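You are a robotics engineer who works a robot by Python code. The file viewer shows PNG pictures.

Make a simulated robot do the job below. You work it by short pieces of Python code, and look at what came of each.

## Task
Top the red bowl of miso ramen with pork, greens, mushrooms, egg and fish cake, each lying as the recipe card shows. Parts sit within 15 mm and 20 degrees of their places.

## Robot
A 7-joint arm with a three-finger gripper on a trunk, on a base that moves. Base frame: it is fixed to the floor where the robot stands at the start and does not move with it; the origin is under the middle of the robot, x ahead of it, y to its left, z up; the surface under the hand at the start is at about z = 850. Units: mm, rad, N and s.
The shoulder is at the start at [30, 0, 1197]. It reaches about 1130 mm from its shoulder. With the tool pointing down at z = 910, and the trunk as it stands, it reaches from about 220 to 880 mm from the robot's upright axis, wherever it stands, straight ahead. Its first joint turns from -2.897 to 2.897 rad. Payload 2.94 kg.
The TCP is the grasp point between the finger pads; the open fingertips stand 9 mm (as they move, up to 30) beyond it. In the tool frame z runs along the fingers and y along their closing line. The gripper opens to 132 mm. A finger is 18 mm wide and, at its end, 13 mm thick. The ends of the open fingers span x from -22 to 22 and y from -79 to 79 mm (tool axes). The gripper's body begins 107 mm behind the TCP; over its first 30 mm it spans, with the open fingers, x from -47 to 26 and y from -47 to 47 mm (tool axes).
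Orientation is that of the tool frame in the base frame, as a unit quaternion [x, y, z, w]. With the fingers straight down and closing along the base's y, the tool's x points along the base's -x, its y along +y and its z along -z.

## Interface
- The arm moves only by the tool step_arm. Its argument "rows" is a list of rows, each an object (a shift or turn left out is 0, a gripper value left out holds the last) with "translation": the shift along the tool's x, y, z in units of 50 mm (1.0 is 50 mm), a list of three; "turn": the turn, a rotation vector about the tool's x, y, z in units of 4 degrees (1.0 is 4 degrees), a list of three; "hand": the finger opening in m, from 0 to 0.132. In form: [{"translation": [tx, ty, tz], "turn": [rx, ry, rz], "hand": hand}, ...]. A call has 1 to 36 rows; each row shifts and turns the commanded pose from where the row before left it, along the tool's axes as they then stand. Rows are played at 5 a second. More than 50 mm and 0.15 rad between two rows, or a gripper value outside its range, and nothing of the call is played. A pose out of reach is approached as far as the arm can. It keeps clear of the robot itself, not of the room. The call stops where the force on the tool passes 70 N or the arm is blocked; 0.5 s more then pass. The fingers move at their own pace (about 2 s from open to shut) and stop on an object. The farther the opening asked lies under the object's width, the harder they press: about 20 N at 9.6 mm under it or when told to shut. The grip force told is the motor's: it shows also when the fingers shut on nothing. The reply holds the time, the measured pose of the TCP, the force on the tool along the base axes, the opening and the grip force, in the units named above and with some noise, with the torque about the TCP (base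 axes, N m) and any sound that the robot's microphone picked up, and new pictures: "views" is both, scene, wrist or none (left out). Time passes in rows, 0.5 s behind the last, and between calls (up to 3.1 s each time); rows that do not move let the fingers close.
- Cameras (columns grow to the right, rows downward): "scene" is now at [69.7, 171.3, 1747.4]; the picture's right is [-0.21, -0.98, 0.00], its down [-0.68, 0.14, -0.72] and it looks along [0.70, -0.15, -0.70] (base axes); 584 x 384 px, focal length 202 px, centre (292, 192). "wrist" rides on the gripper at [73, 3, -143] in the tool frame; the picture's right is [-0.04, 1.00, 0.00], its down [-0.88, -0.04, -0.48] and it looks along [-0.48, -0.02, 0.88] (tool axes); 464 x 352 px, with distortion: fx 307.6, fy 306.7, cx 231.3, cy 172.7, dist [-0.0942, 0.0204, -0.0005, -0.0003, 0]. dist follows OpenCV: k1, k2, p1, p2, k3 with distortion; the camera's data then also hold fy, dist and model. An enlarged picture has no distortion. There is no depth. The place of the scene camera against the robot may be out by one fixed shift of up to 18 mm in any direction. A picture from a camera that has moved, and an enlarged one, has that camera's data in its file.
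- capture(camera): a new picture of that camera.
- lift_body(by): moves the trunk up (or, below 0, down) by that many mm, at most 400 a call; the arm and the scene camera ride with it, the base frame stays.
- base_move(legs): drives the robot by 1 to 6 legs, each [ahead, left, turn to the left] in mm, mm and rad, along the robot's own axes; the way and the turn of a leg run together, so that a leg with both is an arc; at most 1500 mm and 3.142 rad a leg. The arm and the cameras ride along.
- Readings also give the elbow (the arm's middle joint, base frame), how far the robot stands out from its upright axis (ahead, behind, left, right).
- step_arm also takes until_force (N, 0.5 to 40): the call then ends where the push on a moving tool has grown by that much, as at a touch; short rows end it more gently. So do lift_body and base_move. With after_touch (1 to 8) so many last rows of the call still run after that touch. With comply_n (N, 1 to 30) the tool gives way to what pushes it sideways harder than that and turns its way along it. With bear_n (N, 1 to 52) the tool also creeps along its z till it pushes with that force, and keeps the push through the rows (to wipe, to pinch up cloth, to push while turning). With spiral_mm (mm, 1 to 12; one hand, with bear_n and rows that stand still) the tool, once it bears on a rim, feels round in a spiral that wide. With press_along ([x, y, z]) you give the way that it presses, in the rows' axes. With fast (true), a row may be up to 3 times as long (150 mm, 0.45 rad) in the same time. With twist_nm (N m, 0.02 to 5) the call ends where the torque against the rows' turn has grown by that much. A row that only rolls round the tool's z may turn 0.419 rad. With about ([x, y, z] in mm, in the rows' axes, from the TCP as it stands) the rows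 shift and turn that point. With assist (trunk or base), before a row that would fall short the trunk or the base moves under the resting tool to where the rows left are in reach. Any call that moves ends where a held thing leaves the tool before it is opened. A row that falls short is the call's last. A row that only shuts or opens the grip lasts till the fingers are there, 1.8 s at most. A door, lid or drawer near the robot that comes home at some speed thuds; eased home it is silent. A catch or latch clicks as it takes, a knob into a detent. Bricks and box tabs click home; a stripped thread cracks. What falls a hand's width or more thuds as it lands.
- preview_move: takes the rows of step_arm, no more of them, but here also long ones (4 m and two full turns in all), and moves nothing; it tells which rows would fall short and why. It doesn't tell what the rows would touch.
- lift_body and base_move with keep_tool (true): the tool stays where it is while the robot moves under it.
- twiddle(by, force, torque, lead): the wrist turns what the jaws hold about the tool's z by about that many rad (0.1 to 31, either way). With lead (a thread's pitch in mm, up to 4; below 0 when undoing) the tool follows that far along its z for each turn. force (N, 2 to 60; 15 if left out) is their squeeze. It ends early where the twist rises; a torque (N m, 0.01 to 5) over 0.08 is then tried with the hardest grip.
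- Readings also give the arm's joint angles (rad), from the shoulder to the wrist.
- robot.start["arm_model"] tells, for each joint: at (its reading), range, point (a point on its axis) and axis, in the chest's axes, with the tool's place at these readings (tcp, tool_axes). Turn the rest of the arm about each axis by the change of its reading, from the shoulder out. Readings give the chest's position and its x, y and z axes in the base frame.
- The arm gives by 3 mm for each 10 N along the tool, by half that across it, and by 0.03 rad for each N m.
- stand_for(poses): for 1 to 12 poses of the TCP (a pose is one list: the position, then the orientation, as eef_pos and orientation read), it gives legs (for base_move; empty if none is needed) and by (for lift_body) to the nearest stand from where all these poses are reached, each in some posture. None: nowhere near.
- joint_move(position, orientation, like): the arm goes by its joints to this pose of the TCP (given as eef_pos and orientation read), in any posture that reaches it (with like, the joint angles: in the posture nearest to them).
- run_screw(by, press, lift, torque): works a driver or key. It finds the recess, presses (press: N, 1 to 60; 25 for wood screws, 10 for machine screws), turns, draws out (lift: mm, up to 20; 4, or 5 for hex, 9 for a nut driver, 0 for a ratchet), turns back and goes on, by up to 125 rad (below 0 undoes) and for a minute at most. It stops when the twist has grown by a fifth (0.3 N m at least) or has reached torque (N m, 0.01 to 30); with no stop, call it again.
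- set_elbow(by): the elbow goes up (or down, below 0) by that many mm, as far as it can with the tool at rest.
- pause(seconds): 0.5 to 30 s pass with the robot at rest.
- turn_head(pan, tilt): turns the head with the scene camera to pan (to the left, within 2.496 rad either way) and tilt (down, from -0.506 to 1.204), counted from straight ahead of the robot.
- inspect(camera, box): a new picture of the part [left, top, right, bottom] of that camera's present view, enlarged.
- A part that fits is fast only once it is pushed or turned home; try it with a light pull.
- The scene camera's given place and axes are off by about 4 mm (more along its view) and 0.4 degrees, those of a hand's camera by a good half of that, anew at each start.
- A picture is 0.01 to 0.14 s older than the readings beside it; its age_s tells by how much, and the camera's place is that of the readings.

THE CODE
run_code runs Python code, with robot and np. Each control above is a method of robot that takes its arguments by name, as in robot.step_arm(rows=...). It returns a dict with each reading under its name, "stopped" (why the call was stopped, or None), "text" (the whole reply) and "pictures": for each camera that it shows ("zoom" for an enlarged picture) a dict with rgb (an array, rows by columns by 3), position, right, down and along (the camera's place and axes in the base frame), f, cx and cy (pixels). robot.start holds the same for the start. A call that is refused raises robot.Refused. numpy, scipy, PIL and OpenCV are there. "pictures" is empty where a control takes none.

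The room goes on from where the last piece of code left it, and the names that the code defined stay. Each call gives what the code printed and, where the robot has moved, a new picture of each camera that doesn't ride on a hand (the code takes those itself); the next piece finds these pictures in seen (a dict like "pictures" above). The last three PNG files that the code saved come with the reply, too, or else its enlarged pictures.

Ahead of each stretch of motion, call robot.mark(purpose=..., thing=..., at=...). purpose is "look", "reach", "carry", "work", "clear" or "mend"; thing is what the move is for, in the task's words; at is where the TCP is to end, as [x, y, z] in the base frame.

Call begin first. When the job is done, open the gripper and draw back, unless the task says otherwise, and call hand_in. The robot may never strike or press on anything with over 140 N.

Request:
begin()

```text
The code runs in /workdir/runs/start0.
time: 0.0
eef_pos: [493.9, -64.3, 1181.9]
orientation: [0.001, 1.0, 0.0, -0.001]
force: [-0.2, -0.3, 0.1]
wrist_torque: [0.03, 0.01, 0.01]
gripper_width: 131.9
grasp_force: 0.2
joint angles: [0.141, -0.012, 0.243, 1.88, 0.0, 1.03, -0.141]
elbow: [117.7, -15.3, 1628.6]
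trunk travel left (down, up): [-261.0, 279.0]
robot x, y, heading: [0.3, 2.3, -0.001]
stands out: [548.0, 270.0, 275.0, 270.0]
chest position: [5.0, 1.1, 1195.0]
chest axes: [[1.0, 0.0, -0.0034], [0.0, 1.0, -0.0005], [0.0034, 0.0005, 1.0]]
head pan, tilt: [-0.206, 0.77]
at 0 s; pictures: scene
```

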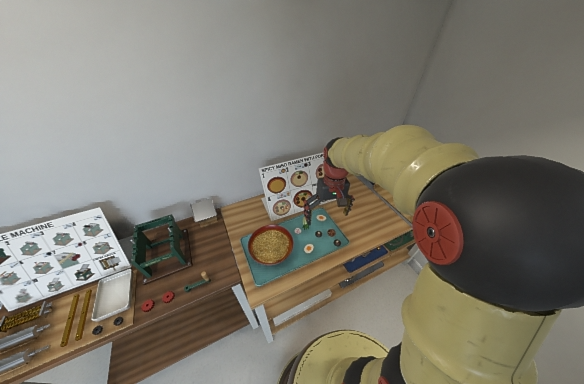

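```python
from PIL import Image
print(robot.start.keys())
print(robot.start['arm_model'])
def sv(p,name,scale=1):
    im=Image.fromarray(np.asarray(p['rgb']).astype('uint8'))
    if scale!=1: im=im.resize((int(im.width*scale),int(im.height*scale)),Image.LANCZOS)
    im.save(name)
a=robot.inspect(camera='scene',box=[250,140,350,230]); print(a['text'])
b=robot.inspect(camera='scene',box=[235,195,355,295]); 
w=robot.capture(camera='wrist')
print({k:v for k,v in w['pictures']['wrist'].items() if k!='rgb'})
print({k:v for k,v in b['pictures']['zoom'].items() if k!='rgb'},b['pictures']['zoom']['rgb'].shape)
sv(a['pictures']['zoom'],'a.png',1.5);sv(b['pictures']['zoom'],'b.png',1.5);sv(w['pictures']['wrist'],'w.png',2)
```

```text
dict_keys(['stopped', 'text', 'time', 'eef_pos', 'orientation', 'force', 'wrist_torque', 'gripper_width', 'grasp_force', 'joint angles', 'elbow', 'trunk travel left (down, up)', 'robot x, y, heading', 'stands out', 'chest position', 'chest axes', 'head pan, tilt', 'pictures', 'arm_model'])
{'at': [0.14137, -0.01274, 0.2419, 1.88024, 0.00035, 1.02992, -0.14155], 'range': [[-2.86234, 2.86234], [-1.46608, 2.05949], [-0.45379, 1.65806], [0.03491, 2.56563], [-2.86234, 2.86234], [-2.00713, 2.00713], [-3.00197, 3.00197]], 'point': [[26.6, -0.6, -176.8], [26.0, -0.7, 1.2], [22.4, -0.4, 224.7], [112.0, -13.3, 433.4], [245.5, -32.3, 401.7], [484.6, -66.2, 258.6], [485.0, -66.1, 188.6]], 'axis': [[0.0034, 0.0005, -1.0], [0.1408, 0.99, 0.001], [0.1408, 0.99, 0.001], [0.1408, 0.99, 0.001], [0.8517, -0.1206, -0.51], [0.141, 0.99, 0.0013], [0.0058, 0.0005, -1.0]], 'slides': [False, False, False, False, False, False, False], 'tcp': [486.1, -66.0, -9.4], 'tool_axes': [[-1.0, -0.0001, -0.0058], [-0.0001, 1.0, 0.0005], [0.0058, 0.0005, -1.0]]}
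4.27 times; it has an f, cx and cy of its own
{'position': array([ 420.5,  -60.2, 1326.4]), 'right': array([ 0.0449,  0.999 , -0.0013]), 'down': array([ 0.8796, -0.0389,  0.4742]), 'along': array([ 0.4737, -0.0224, -0.8805]), 'f': 307.6, 'cx': 231.3, 'cy': 172.7, 'fy': 306.7, 'dist': array([-0.0942,  0.0204, -0.0005, -0.0003,  0.    ]), 'model': 'radial', 'age_s': 0.022}
{'position': array([  69.7,  171.3, 1747.4]), 'right': array([-0.2051, -0.9788,  0.0012]), 'down': array([-0.6837,  0.1423, -0.7157]), 'along': array([ 0.7003, -0.1476, -0.6984]), 'f': 776.2, 'cx': 280.5, 'cy': -11.5, 'age_s': 0.037} (384, 584, 3)
at 0 s; pictures: a.png, b.png, w.png
```

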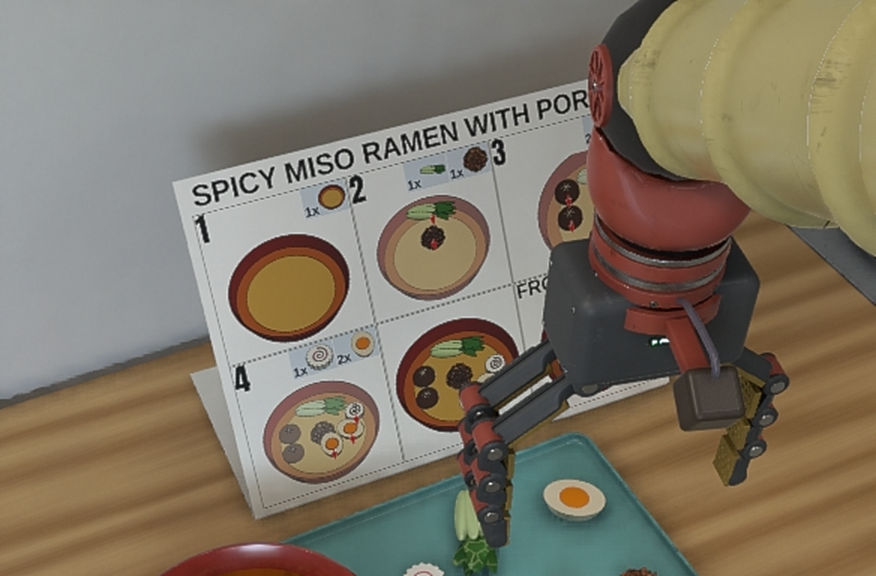

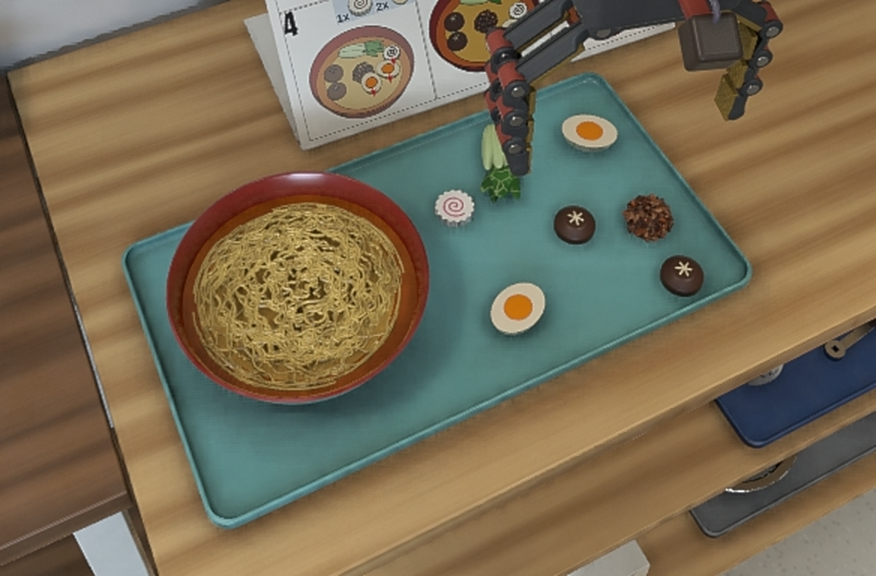

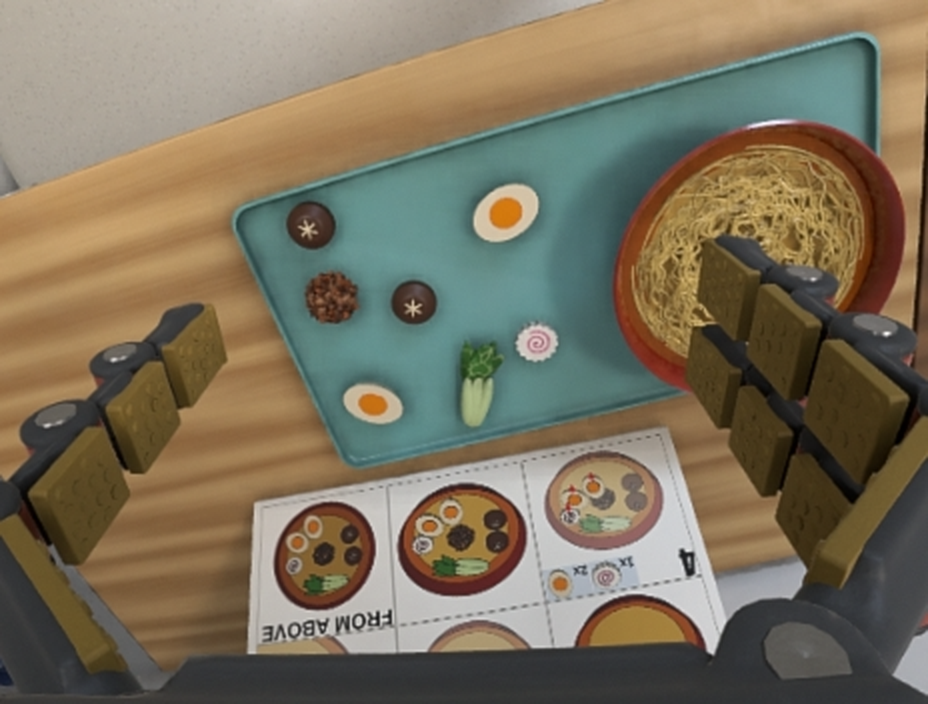

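```python
w0=w['pictures']['wrist']
c1=robot.inspect(camera='wrist',box=[125,240,205,325])['pictures']['zoom']
c2=robot.inspect(camera='wrist',box=[190,230,275,310])['pictures']['zoom']
c3=robot.inspect(camera='wrist',box=[260,215,355,305])['pictures']['zoom']
for n,c in zip('123',(c1,c2,c3)):
    print({k:v for k,v in c.items() if k!='rgb'},c['rgb'].shape)
    Image.fromarray(c['rgb'].astype('uint8')).rotate(180).resize((c['rgb'].shape[1]*2,c['rgb'].shape[0]*2),Image.LANCZOS).save(f'c{n}.png')
```

```text
{'position': array([ 420.5,  -60.2, 1326.4]), 'right': array([ 0.0449,  0.999 , -0.0013]), 'down': array([ 0.8796, -0.0389,  0.4742]), 'along': array([ 0.4737, -0.0224, -0.8805]), 'f': 1207.5, 'cx': 499.8, 'cy': -266.6, 'age_s': 0.022} (354, 464, 3)
{'position': array([ 420.5,  -60.2, 1326.4]), 'right': array([ 0.0449,  0.999 , -0.0013]), 'down': array([ 0.8796, -0.0389,  0.4742]), 'along': array([ 0.4737, -0.0224, -0.8805]), 'f': 1313.6, 'cx': 226.5, 'cy': -246.5, 'age_s': 0.022} (354, 464, 3)
{'position': array([ 420.5,  -60.2, 1326.4]), 'right': array([ 0.0449,  0.999 , -0.0013]), 'down': array([ 0.8796, -0.0389,  0.4742]), 'along': array([ 0.4737, -0.0224, -0.8805]), 'f': 1151.3, 'cx': -61.4, 'cy': -159.4, 'age_s': 0.022} (354, 464, 3)
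at 0 s; pictures: c1.png, c2.png, c3.png
```

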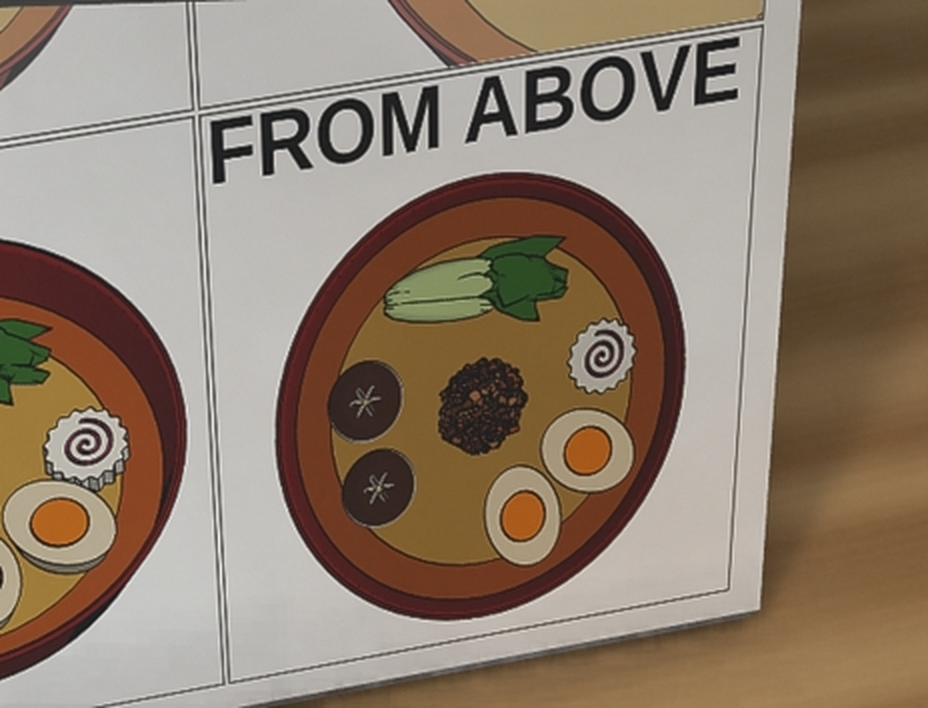

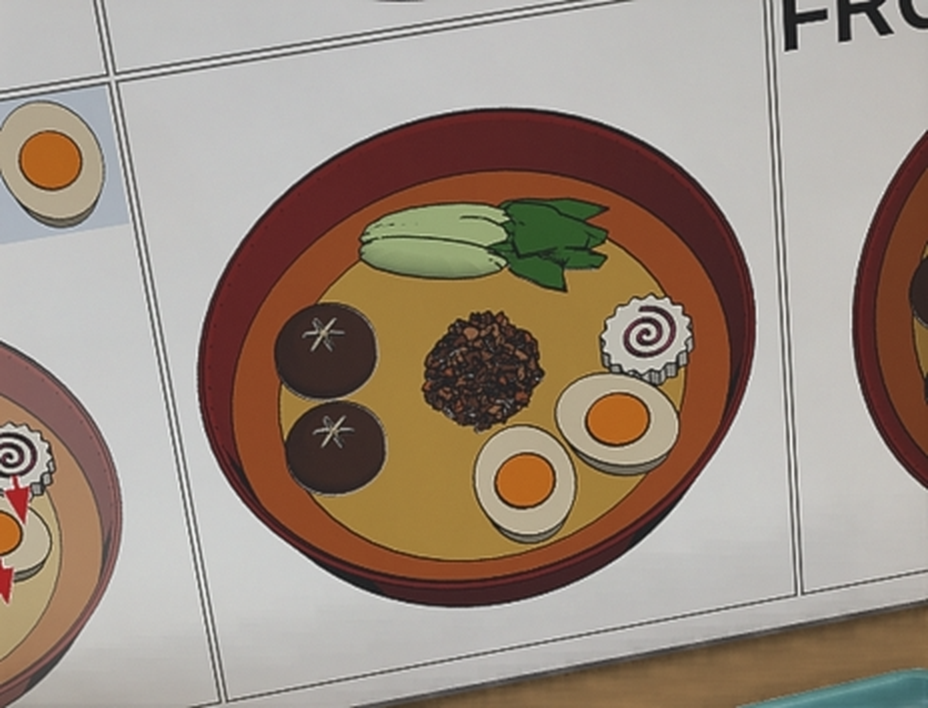

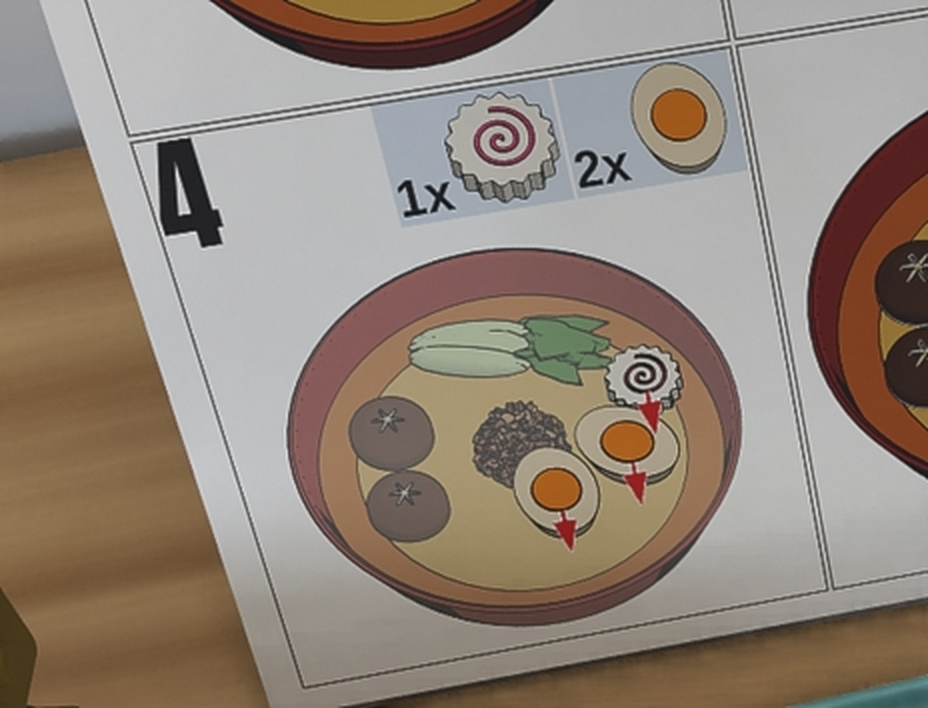

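```python
import cv2
def zoom(cam,box,name=None,scale=2):
    p=robot.inspect(camera=cam,box=box)['pictures']['zoom']
    if name: sv(p,name,scale)
    return p
def ray(p,u,v):
    if 'dist' in p and p.get('dist') is not None:
        K=np.array([[p['f'],0,p['cx']],[0,p.get('fy',p['f']),p['cy']],[0,0,1]])
        x,y=cv2.undistortPoints(np.array([[[u,v]]],float),K,np.array(p['dist'],float))[0,0]
    else:
        x,y=(u-p['cx'])/p['f'],(v-p['cy'])/p.get('fy',p['f'])
    d=np.array(p['along'])+x*np.array(p['right'])+y*np.array(p['down'])
    return np.array(p['position'],float),d/np.linalg.norm(d)
def onz(p,u,v,z):
    o,d=ray(p,u,v); return o+d*(z-o[2])/d[2]
def proj(p,X):
    d=np.array(X,float)-p['position']; x=d@p['right']/(d@p['along']); y=d@p['down']/(d@p['along'])
    if p.get('dist') is not None:
        k1,k2,p1,p2,k3=p['dist']; r2=x*x+y*y; s=1+k1*r2+k2*r2*r2
        x,y=x*s+2*p1*x*y+p2*(r2+2*x*x), y*s+p1*(r2+2*y*y)+2*p2*x*y
    return np.array([p['cx']+p['f']*x,p['cy']+p.get('fy',p['f'])*y]).T
def tri(*rays):
    A=np.zeros((3,3));b=np.zeros(3)
    for o,d in rays:
        M=np.eye(3)-np.outer(d,d);A+=M;b+=M@o
    X=np.linalg.solve(A,b)
    return X,[np.linalg.norm(np.cross(X-o,d)) for o,d in rays]
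zw1=zoom('wrist',[125,85,285,220],'zw1.png')
zs1=zoom('scene',[285,208,350,258],'zs1.png')
zs2=zoom('scene',[260,150,330,200],'zs2.png')
```

```text
at 0 s; pictures: zw1.png, zs1.png, zs2.png
```

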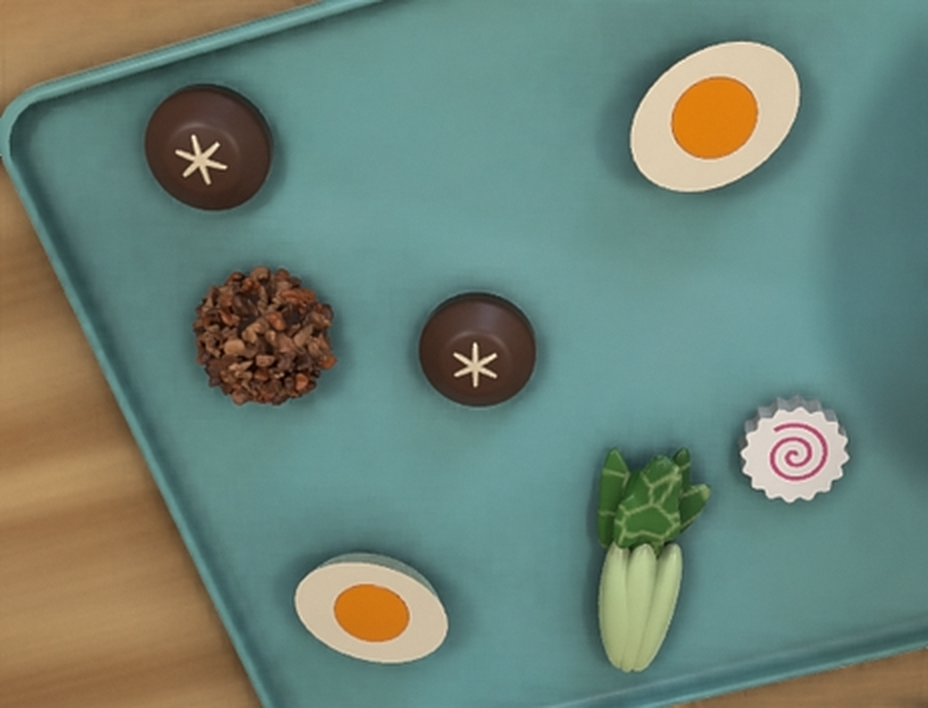

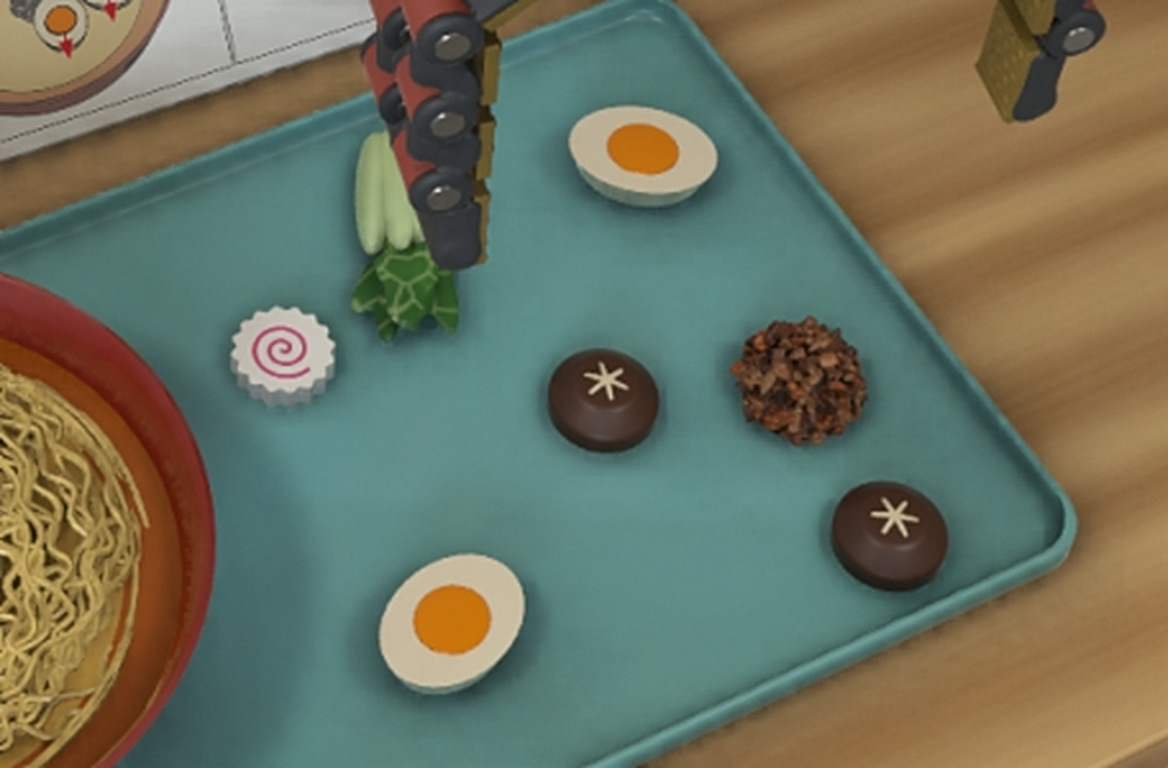

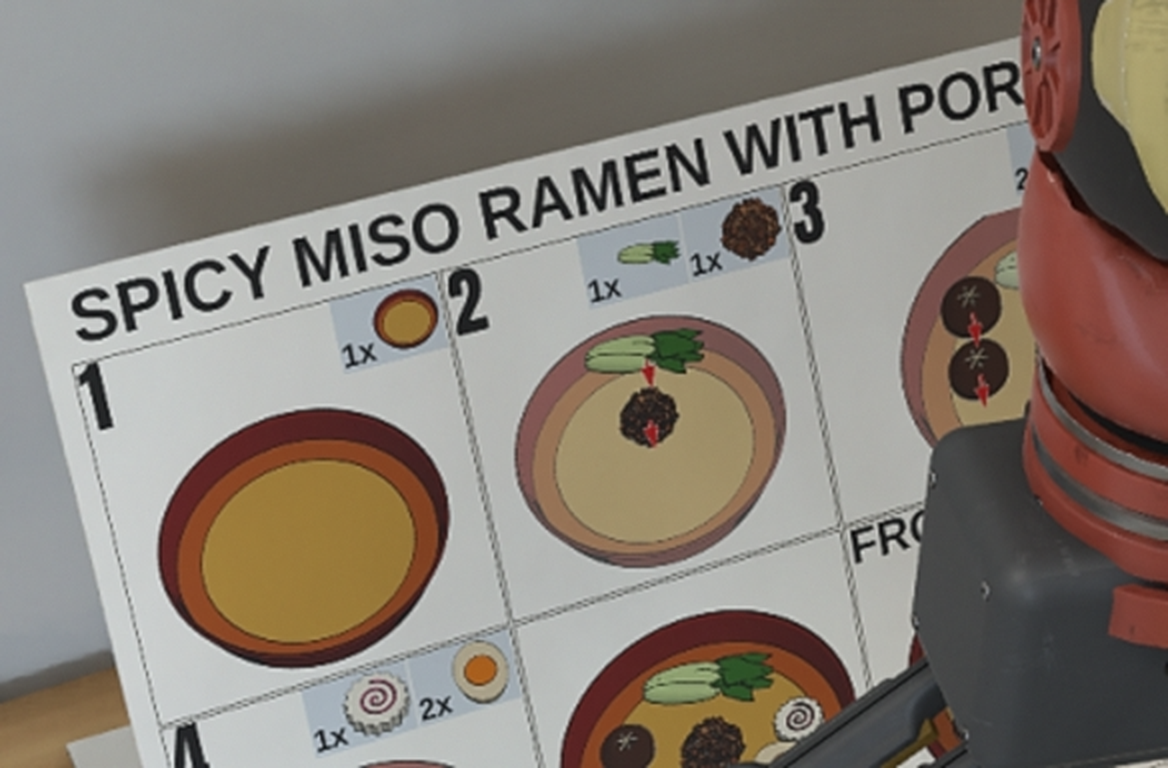

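```python
def P(p,u,v,s=2): return ray(p,(u+0.5)/s-0.5,(v+0.5)/s-0.5)
feat={'m1':((201,159),(895,517)),'m2':((475,365),(606,381)),'e1':((715,117),(452,620)),'e2':((372,613),(643,149)),'fish':((795,455),(283,349)),'leaf':((709,490),(353,303))}
for k,(a_,b_) in feat.items():
    X,r=tri(P(zw1,*a_),P(zs1,*b_));print(k,X.round(1),np.round(r,1))
zw2=zoom('wrist',[295,45,464,210],'zw2.png')
zs3=zoom('scene',[240,218,300,272],'zs3.png')
```

```text
m1 [ 571.4 -185.3  839.9] [10. 10.]
m2 [ 670.8 -115.2  791.8] [6.7 6.7]
e1 [570.7 -27.2 825.3] [6.1 6.1]
e2 [ 826.4 -183.9  718.3] [4.2 4.2]
fish [7.107e+02 5.000e-01 7.928e+02] [2.6 2.6]
leaf [730.5 -31.7 784. ] [3.4 3.4]
at 0 s; pictures: zw2.png, zs3.png
```

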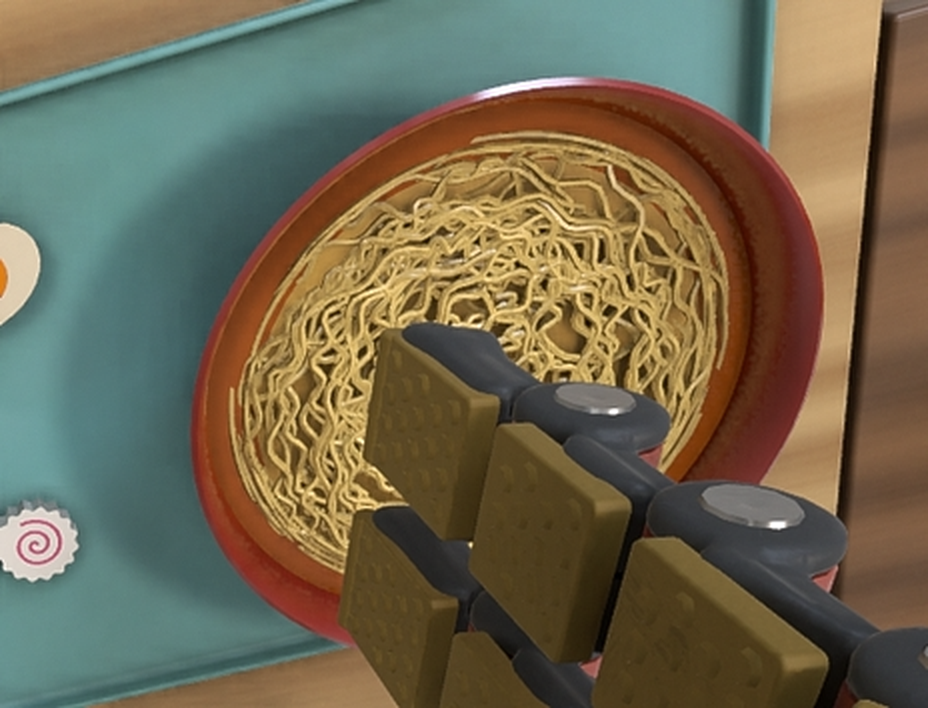

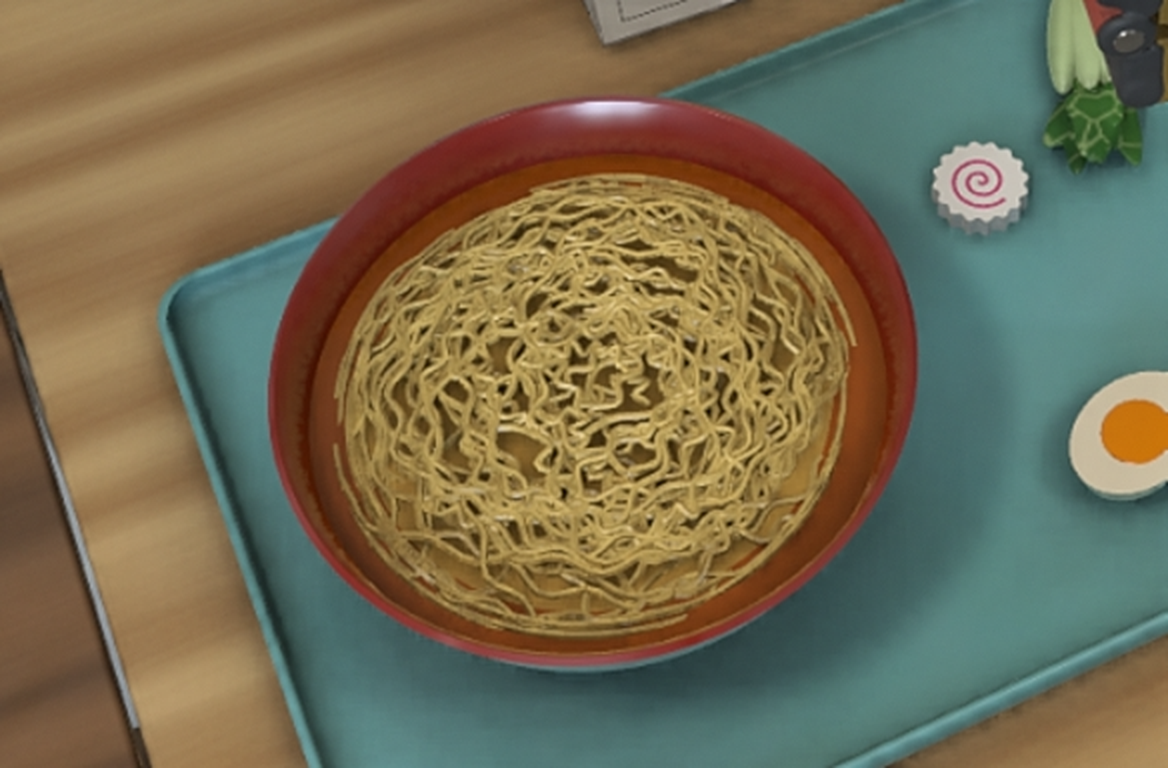

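```python
def Z(p,u,v,z,s=2): return onz(p,(u+0.5)/s-0.5,(v+0.5)/s-0.5,z)
for z in (850,870,890):
  print(z)
  for k,(a_,b_) in feat.items():
    A=Z(zw1,*a_,z);B=Z(zs1,*b_,z);print(' ',k,A.round(1),B.round(1),(B-A).round(1))
print(zw1['position'],zs1['position'],zs1['right'],zs1['down'],zs1['along'])
```

```text
850
  m1 [ 565.  -192.1  850. ] [ 568.9 -171.7  850. ] [ 3.9 20.3 -0. ]
  m2 [ 638.7 -113.1  850. ] [639.6 -94.  850. ] [ 0.9 19.1  0. ]
  e1 [558.8 -32.8 850. ] [562.1 -18.2 850. ] [ 3.3 14.6  0. ]
  e2 [ 735.  -158.3  850. ] [ 733.5 -137.4  850. ] [-1.5 21.   0. ]
  fish [677.2  -7.  850. ] [675.   11.5 850. ] [-2.1 18.4  0. ]
  leaf [689.6 -36.4 850. ] [688.8 -16.9 850. ] [-0.7 19.5  0. ]
870
  m1 [ 558.9 -186.5  870. ] [ 557.7 -164.1  870. ] [-1.2 22.5  0. ]
  m2 [ 629.5 -110.9  870. ] [626.9 -88.1 870. ] [-2.7 22.8  0. ]
  e1 [553. -34. 870.] [551.2 -14.  870. ] [-1.8 20.   0. ]
  e2 [ 721.8 -154.2  870. ] [ 718.7 -130.5  870. ] [-3.1 23.7  0. ]
  fish [666.4  -9.2 870. ] [661.5  15.  870. ] [-4.9 24.2  0. ]
  leaf [678.3 -37.4 870. ] [675.  -12.7 870. ] [-3.2 24.7  0. ]
890
  m1 [ 552.8 -181.   890. ] [ 546.6 -156.4  890. ] [-6.2 24.6  0. ]
  m2 [ 620.4 -108.6  890. ] [614.2 -82.2 890. ] [-6.2 26.4  0. ]
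  e1 [547.2 -35.1 890. ] [540.2  -9.8 890. ] [-7.  25.3 -0. ]
  e2 [ 708.6 -150.1  890. ] [ 703.9 -123.6  890. ] [-4.7 26.5  0. ]
  fish [655.6 -11.4 890. ] [648.   18.6 890. ] [-7.6 30.   0. ]
  leaf [667.  -38.4 890. ] [661.2  -8.5 890. ] [-5.7 29.9  0. ]
[ 420.5  -60.2 1326.4] [  69.7  171.3 1747.4] [-0.2051 -0.9788  0.0012] [-0.6837  0.1423 -0.7157] [ 0.7003 -0.1476 -0.6984]
at 0 s; pictures: none, as the robot has not moved
```

```python
def R180(p,u,v,s=2):
    h,wd=p['rgb'].shape[:2]
    return (wd-1-((u+0.5)/s-0.5), h-1-((v+0.5)/s-0.5))
def dirs(p,pts): return [ray(p,*R180(p,*q))[1] for q in pts]
TL,TR,BR,BL=dirs(c1,[(200,114),(763,27),(729,589),(230,682)])
TL4,BL4=dirs(c3,[(131,143),(303,688)])
def unit(v): v=np.array(v,float);return v/np.linalg.norm(v)
ex=unit(np.cross(np.cross(TL4,TR),np.cross(BL4,BR)))
ey=unit(np.cross(np.cross(TL4,BL4),np.cross(TR,BR)))
if ex[1]>0: ex=-ex
if ey[2]<0: ey=-ey
print(ex,ey,ex@ey, np.degrees(np.arctan2(ex[1],ex[0]))+90)
n=unit(np.cross(ex,ey)); ey2=np.cross(n,ex)
o=c1['position']
# arbitrary scale: BL at z=860
X0=o+BL*(860-o[2])/BL[2]
def oncard(d): 
    X=o+d*((X0-o)@n)/(d@n); return np.array([(X-X0)@ex,(X-X0)@ey2])
for d in (TL,TR,BR,BL,TL4,BL4): print(oncard(d).round(1))
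print(X0)
cc=zoom('wrist',[132,246,194,310])
def rect(p,x0,x1,y0,y1,s):
    xs=np.arange(x0,x1,1/s);ys=np.arange(y1,y0,-1/s)
    G=X0+xs[None,:,None]*ex+ys[:,None,None]*ey2
    uv=proj(p,G.reshape(-1,3)).reshape(len(ys),len(xs),2).astype('float32')
    return cv2.remap(p['rgb'].astype('uint8'),uv[...,0],uv[...,1],cv2.INTER_CUBIC)
im=rect(cc,0,125,0,125,8); Image.fromarray(im).save('card.png'); cardim=im
```

```text
[ 1.90187041e-01 -9.81747864e-01 -1.45534790e-04] [0.49143481 0.09623999 0.86558055] -0.0011448447213131747 10.963700035951717
[ -0.2 131. ]
[133.6 130.4]
[ 1.337e+02 -1.000e-01]
[-0.  0.]
[-269.9  130.4]
[-2.698e+02 -1.000e-01]
[ 826.6134688  -155.05266327  860.        ]
at 0 s; pictures: card.png
```

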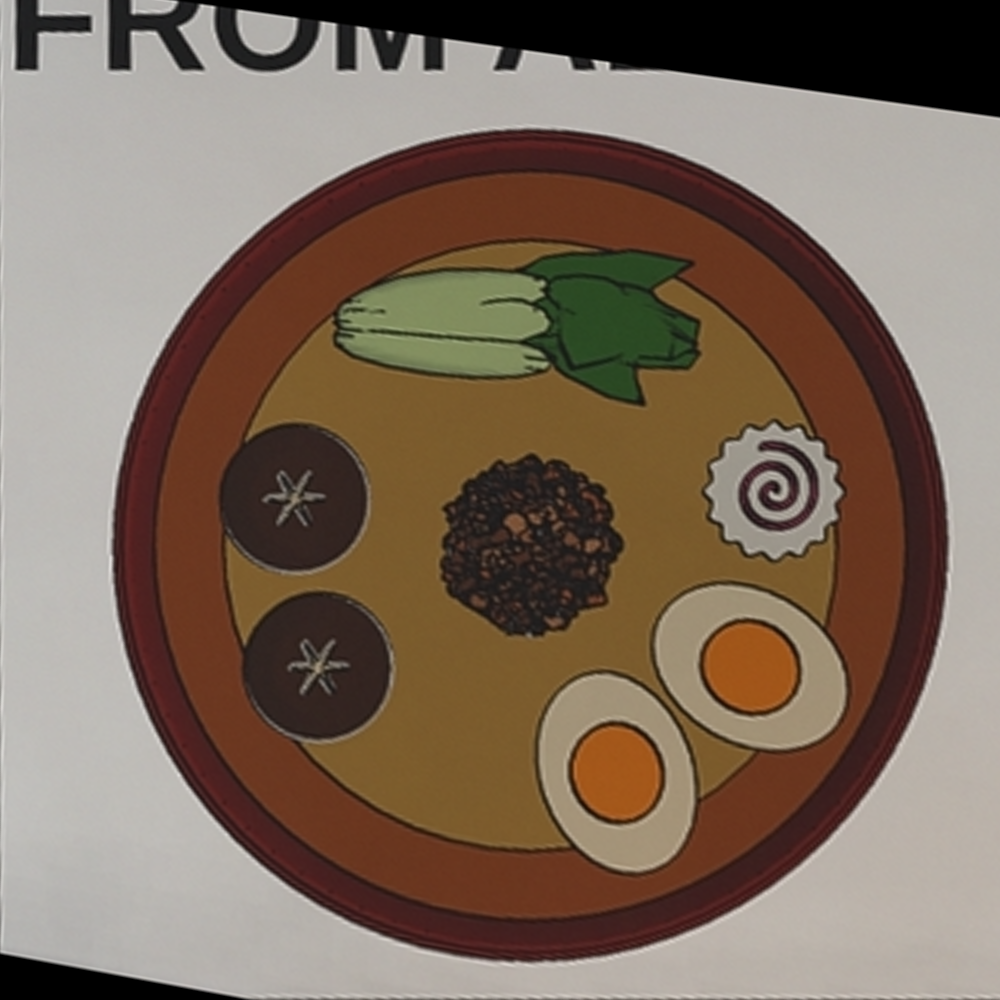

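```python
def ortho(p,z,x0,x1,y0,y1,s,grid=20):
    # up = +x, left = +y
    xs=np.arange(x1,x0,-1/s);ys=np.arange(y1,y0,-1/s)
    G=np.stack(np.broadcast_arrays(xs[:,None],ys[None,:],z),-1).astype(float)
    uv=proj(p,G.reshape(-1,3)).reshape(len(xs),len(ys),2).astype('float32')
    im=cv2.remap(p['rgb'].astype('uint8'),uv[...,0],uv[...,1],cv2.INTER_CUBIC).copy()
    if grid:
        ov=im.copy()
        for x in range(int(np.ceil(x0/grid))*grid,int(x1)+1,grid):
            r=int(round((x1-x)*s));cv2.line(ov,(0,r),(im.shape[1],r),(255,255,255),1);cv2.putText(im,str(x),(2,r-2),0,0.4,(255,255,0));cv2.putText(ov,str(x),(2,r-2),0,0.4,(255,255,0))
        for y in range(int(np.ceil(y0/grid))*grid,int(y1)+1,grid):
            c=int(round((y1-y)*s));cv2.line(ov,(c,0),(c,im.shape[0]),(255,255,255),1);cv2.putText(im,str(y),(c+2,12),0,0.4,(255,255,0));cv2.putText(ov,str(y),(c+2,12),0,0.4,(255,255,0))
        im=cv2.addWeighted(im,0.7,ov,0.3,0)
    return im
Image.fromarray(ortho(w0,860,400,900,-280,320,1.8,50)).save('o0.png')
Image.fromarray(ortho(zw1,868,510,770,-230,30,4)).save('o1.png')
Image.fromarray(ortho(b['pictures']['zoom'],860,400,900,-280,320,1.8,50)).save('o2.png')
```

```text
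at 0 s; pictures: o0.png, o1.png, o2.png
```

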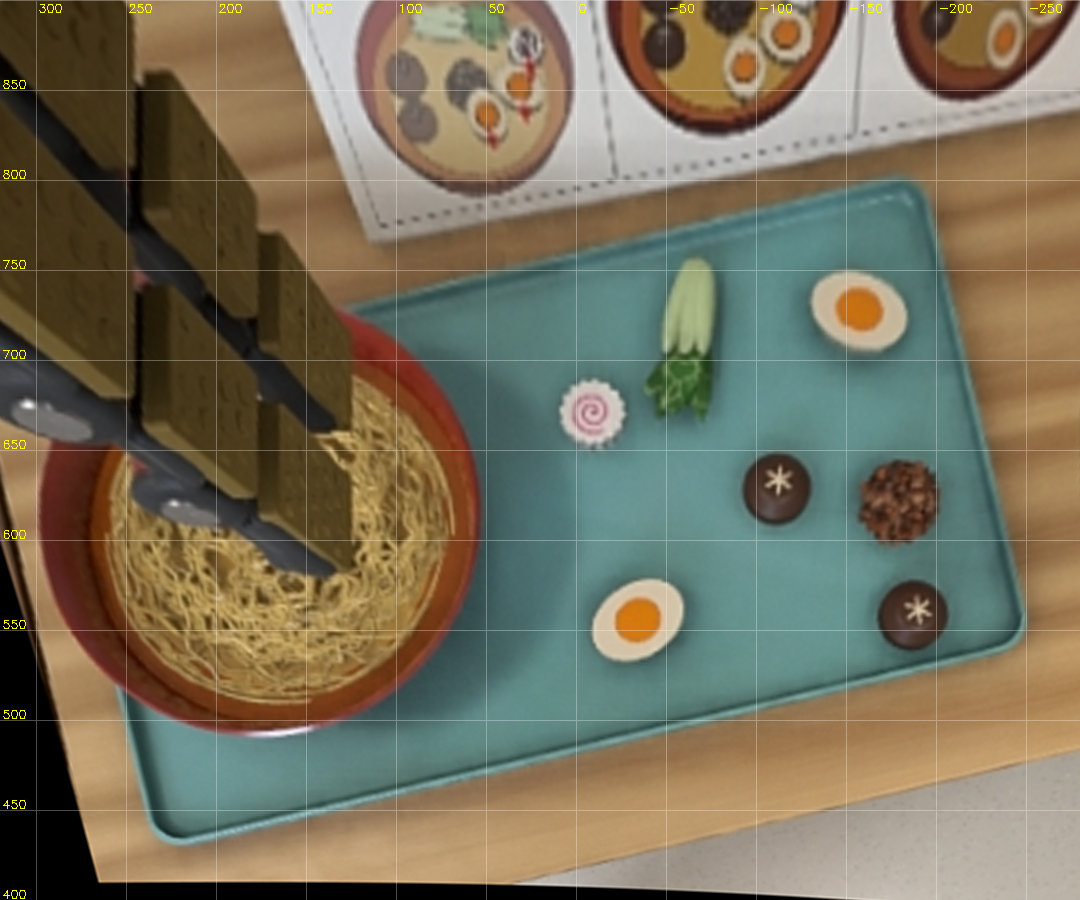

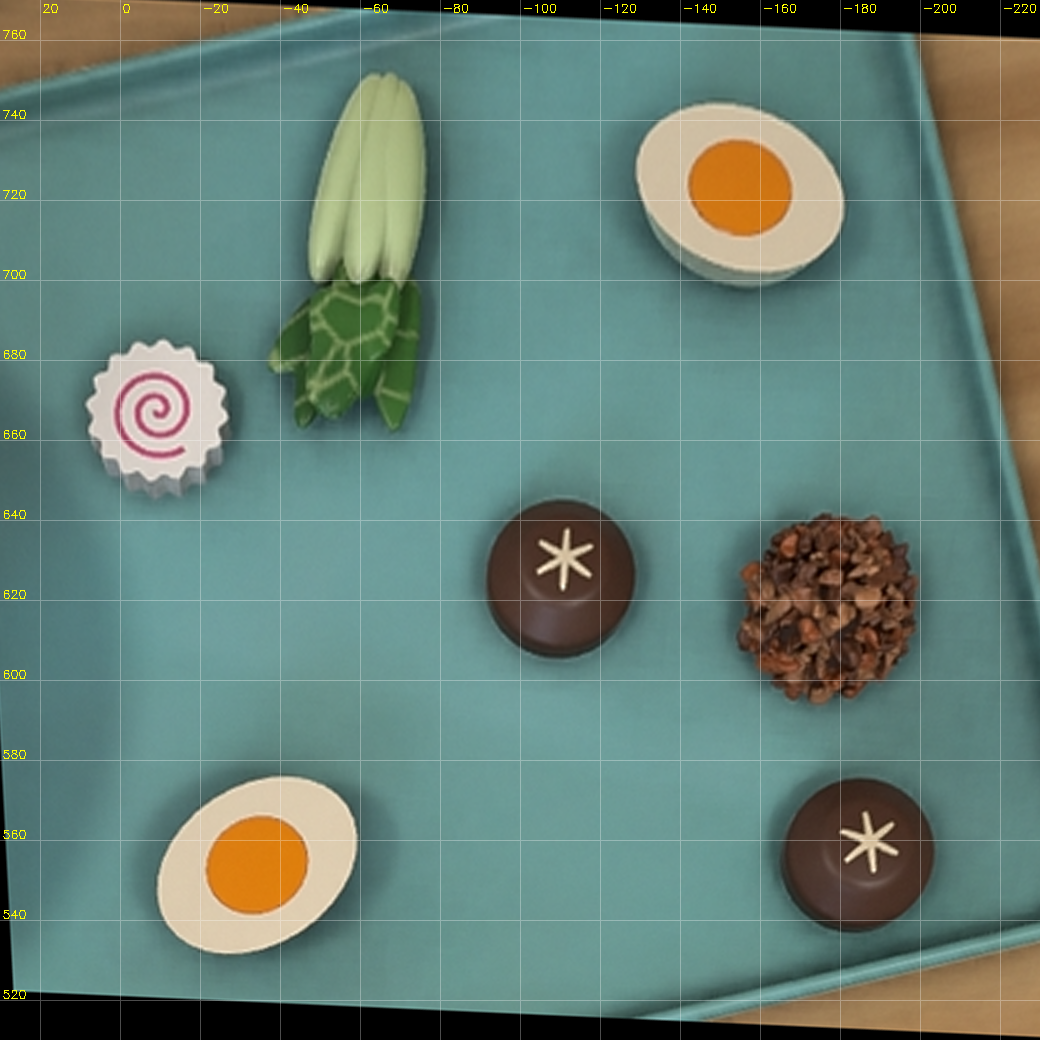

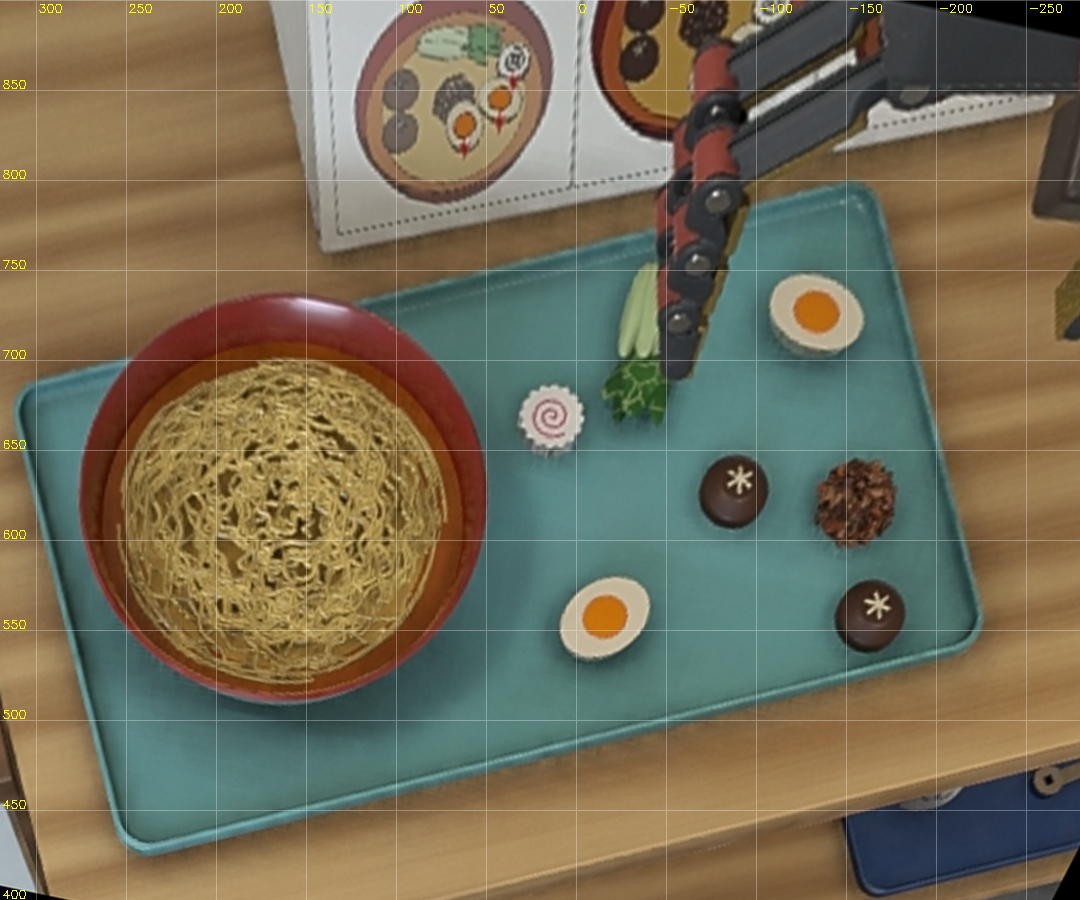

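```python
from scipy.spatial.transform import Rotation as Rot, Slerp
from scipy.interpolate import CubicSpline, PchipInterpolator
R0=Rot.from_quat([0,1,0,0])
def Ryaw(psi): return Rot.from_euler('z',psi,degrees=True)*R0
def yaw_of(q): 
    y=Rot.from_quat(q).apply([0,1,0]); return np.degrees(np.arctan2(-y[0],y[1]))
last=robot.start
def show(r): print('t',r['time'],'pos',r['eef_pos'],'yaw %.1f'%yaw_of(r['orientation']),'z',Rot.from_quat(r['orientation']).apply([0,0,1]).round(3),'F',r['force'],'w',r['gripper_width'],'gf',r['grasp_force'],'stop',r['stopped'])
def bez(ctrl,n=400):
    t=np.linspace(0,1,n)[:,None]; pts=[np.array(c,float)[None]*np.ones((n,1)) for c in ctrl]
    while len(pts)>1: pts=[(1-t)*p+t*q for p,q in zip(pts[:-1],pts[1:])]
    return pts[0]
def mkrows(path,Ra,Rb,hand=None,rot_win=(0,1),hand_at=0,vmax=42,wmax=0.135,dpsi=None):
    path=np.array(path,float); s=np.r_[0,np.cumsum(np.linalg.norm(np.diff(path,axis=0),axis=1))]; L=max(s[-1],1e-6)
    u=s/L if s[-1]>1e-6 else np.linspace(0,1,len(s))
    fr=np.clip((u-rot_win[0])/(rot_win[1]-rot_win[0]),0,1)
    if dpsi is None: Rz=0.; rest=(Rb*Ra.inv()).as_rotvec()
    else: Rz=np.radians(dpsi); rest=(Rot.from_rotvec([0,0,-Rz])*Rb*Ra.inv()).as_rotvec()
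    ang=abs(Rz)+np.linalg.norm(rest)
    cost=np.r_[0,np.cumsum(np.maximum(np.diff(s)/vmax,np.diff(fr)*ang/wmax)+1e-9)]
    T=cost[-1]; n=max(2,int(np.ceil(T+1.6)))
    wv=np.minimum(1,np.minimum(np.arange(1,n+1)/2.2,np.arange(n,0,-1)/2.6))
    while wv.sum()<T: n+=1; wv=np.minimum(1,np.minimum(np.arange(1,n+1)/2.2,np.arange(n,0,-1)/2.6))
    cs=np.cumsum(wv)/wv.sum()*T
    rows=[];p=path[0];R=Ra
    for c in cs:
        q=np.array([np.interp(c,cost,path[:,k]) for k in range(3)]); f=np.interp(c,cost,fr)
        Rn=Rot.from_rotvec([0,0,Rz*f])*Rot.from_rotvec(rest*f)*Ra
        row={'translation':(R.inv().apply(q-p)/50).tolist(),'turn':(np.degrees((R.inv()*Rn).as_rotvec())/4).tolist()}
        if hand is not None and np.interp(c,cost,u)>=hand_at: row['hand']=hand/1000
        rows.append(row);p=q;R=Rn
    return rows
def cur(): return np.array(last['eef_pos'],float),Rot.from_quat(last['orientation'])
def play(rows,**kw):
    global last
    last=robot.step_arm(rows=rows,**kw); show(last); return last
p,R=cur()
tgt=np.array([712,-61,955.])
rows=mkrows(bez([p,p+[130,0,-40],tgt+[0,0,90],tgt]),R,Ryaw(-6.5),hand=48)
print(len(rows),robot.preview_move(rows=rows)['text'])
robot.mark(purpose='reach',thing='greens',at=tgt.tolist())
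r=play(rows,views='wrist'); print(r['text'])
w1=r['pictures']['wrist']; sv(w1,'w1.png',2)
```

```text
10 every row is in reach
t 3.2 pos [711.0, -62.1, 958.5] yaw -6.5 z [-0.    -0.002 -1.   ] F [-1.1, 0.0, 0.7] w 48.4 gf 0.1 stop None
time: 3.2
eef_pos: [711.0, -62.1, 958.5]
orientation: [0.057, 0.998, -0.001, 0.0]
force: [-1.1, 0.0, 0.7]
wrist_torque: [0.02, -0.01, -0.05]
gripper_width: 48.4
grasp_force: 0.1
joint angles: [0.093, 0.646, 0.298, 1.351, -0.002, 0.841, 0.023]
elbow: [368.8, -31.6, 1473.3]
joints allow a turn about the tool's z of: [2.967, -2.967]
trunk travel left (down, up): [-261.0, 279.0]
robot x, y, heading: [0.3, 2.3, -0.001]
stands out: [766.0, 270.0, 275.0, 270.0]
chest position: [7.4, 0.9, 1196.3]
chest axes: [[1.0, 0.0, -0.0059], [0.0, 1.0, -0.0004], [0.0059, 0.0004, 1.0]]
head pan, tilt: [-0.206, 0.77]
at 3 s; pictures: scene, w1.png
```

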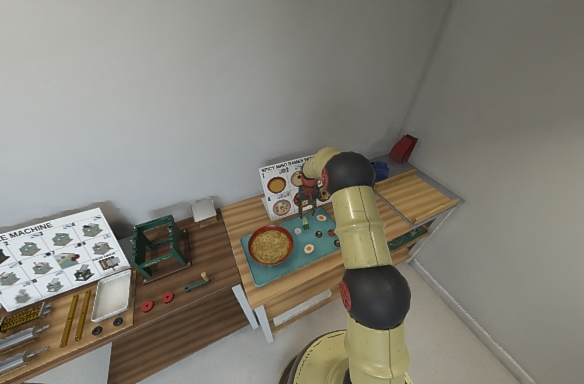

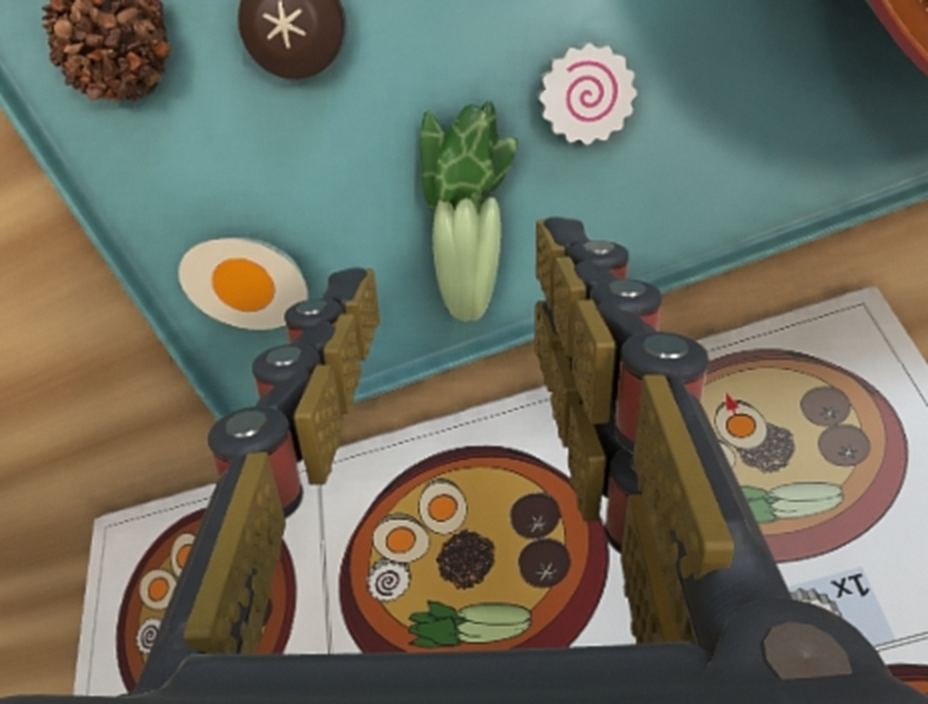

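```python
za=zoom('wrist',[70,0,330,190],'za.png')
zb=zoom('scene',[290,185,335,235],'zb.png')
zc=zoom('wrist',[130,40,330,190],'zc.png')
print(za['position'],w1['position'],zb['position'])
print(robot.capture(camera='wrist')['text'])
```

```text
[ 638.3  -50.3 1101.8] [ 638.3  -50.3 1101.8] [  74.1  171.1 1747.3]
taken
at 3 s; pictures: za.png, zb.png, zc.png
```

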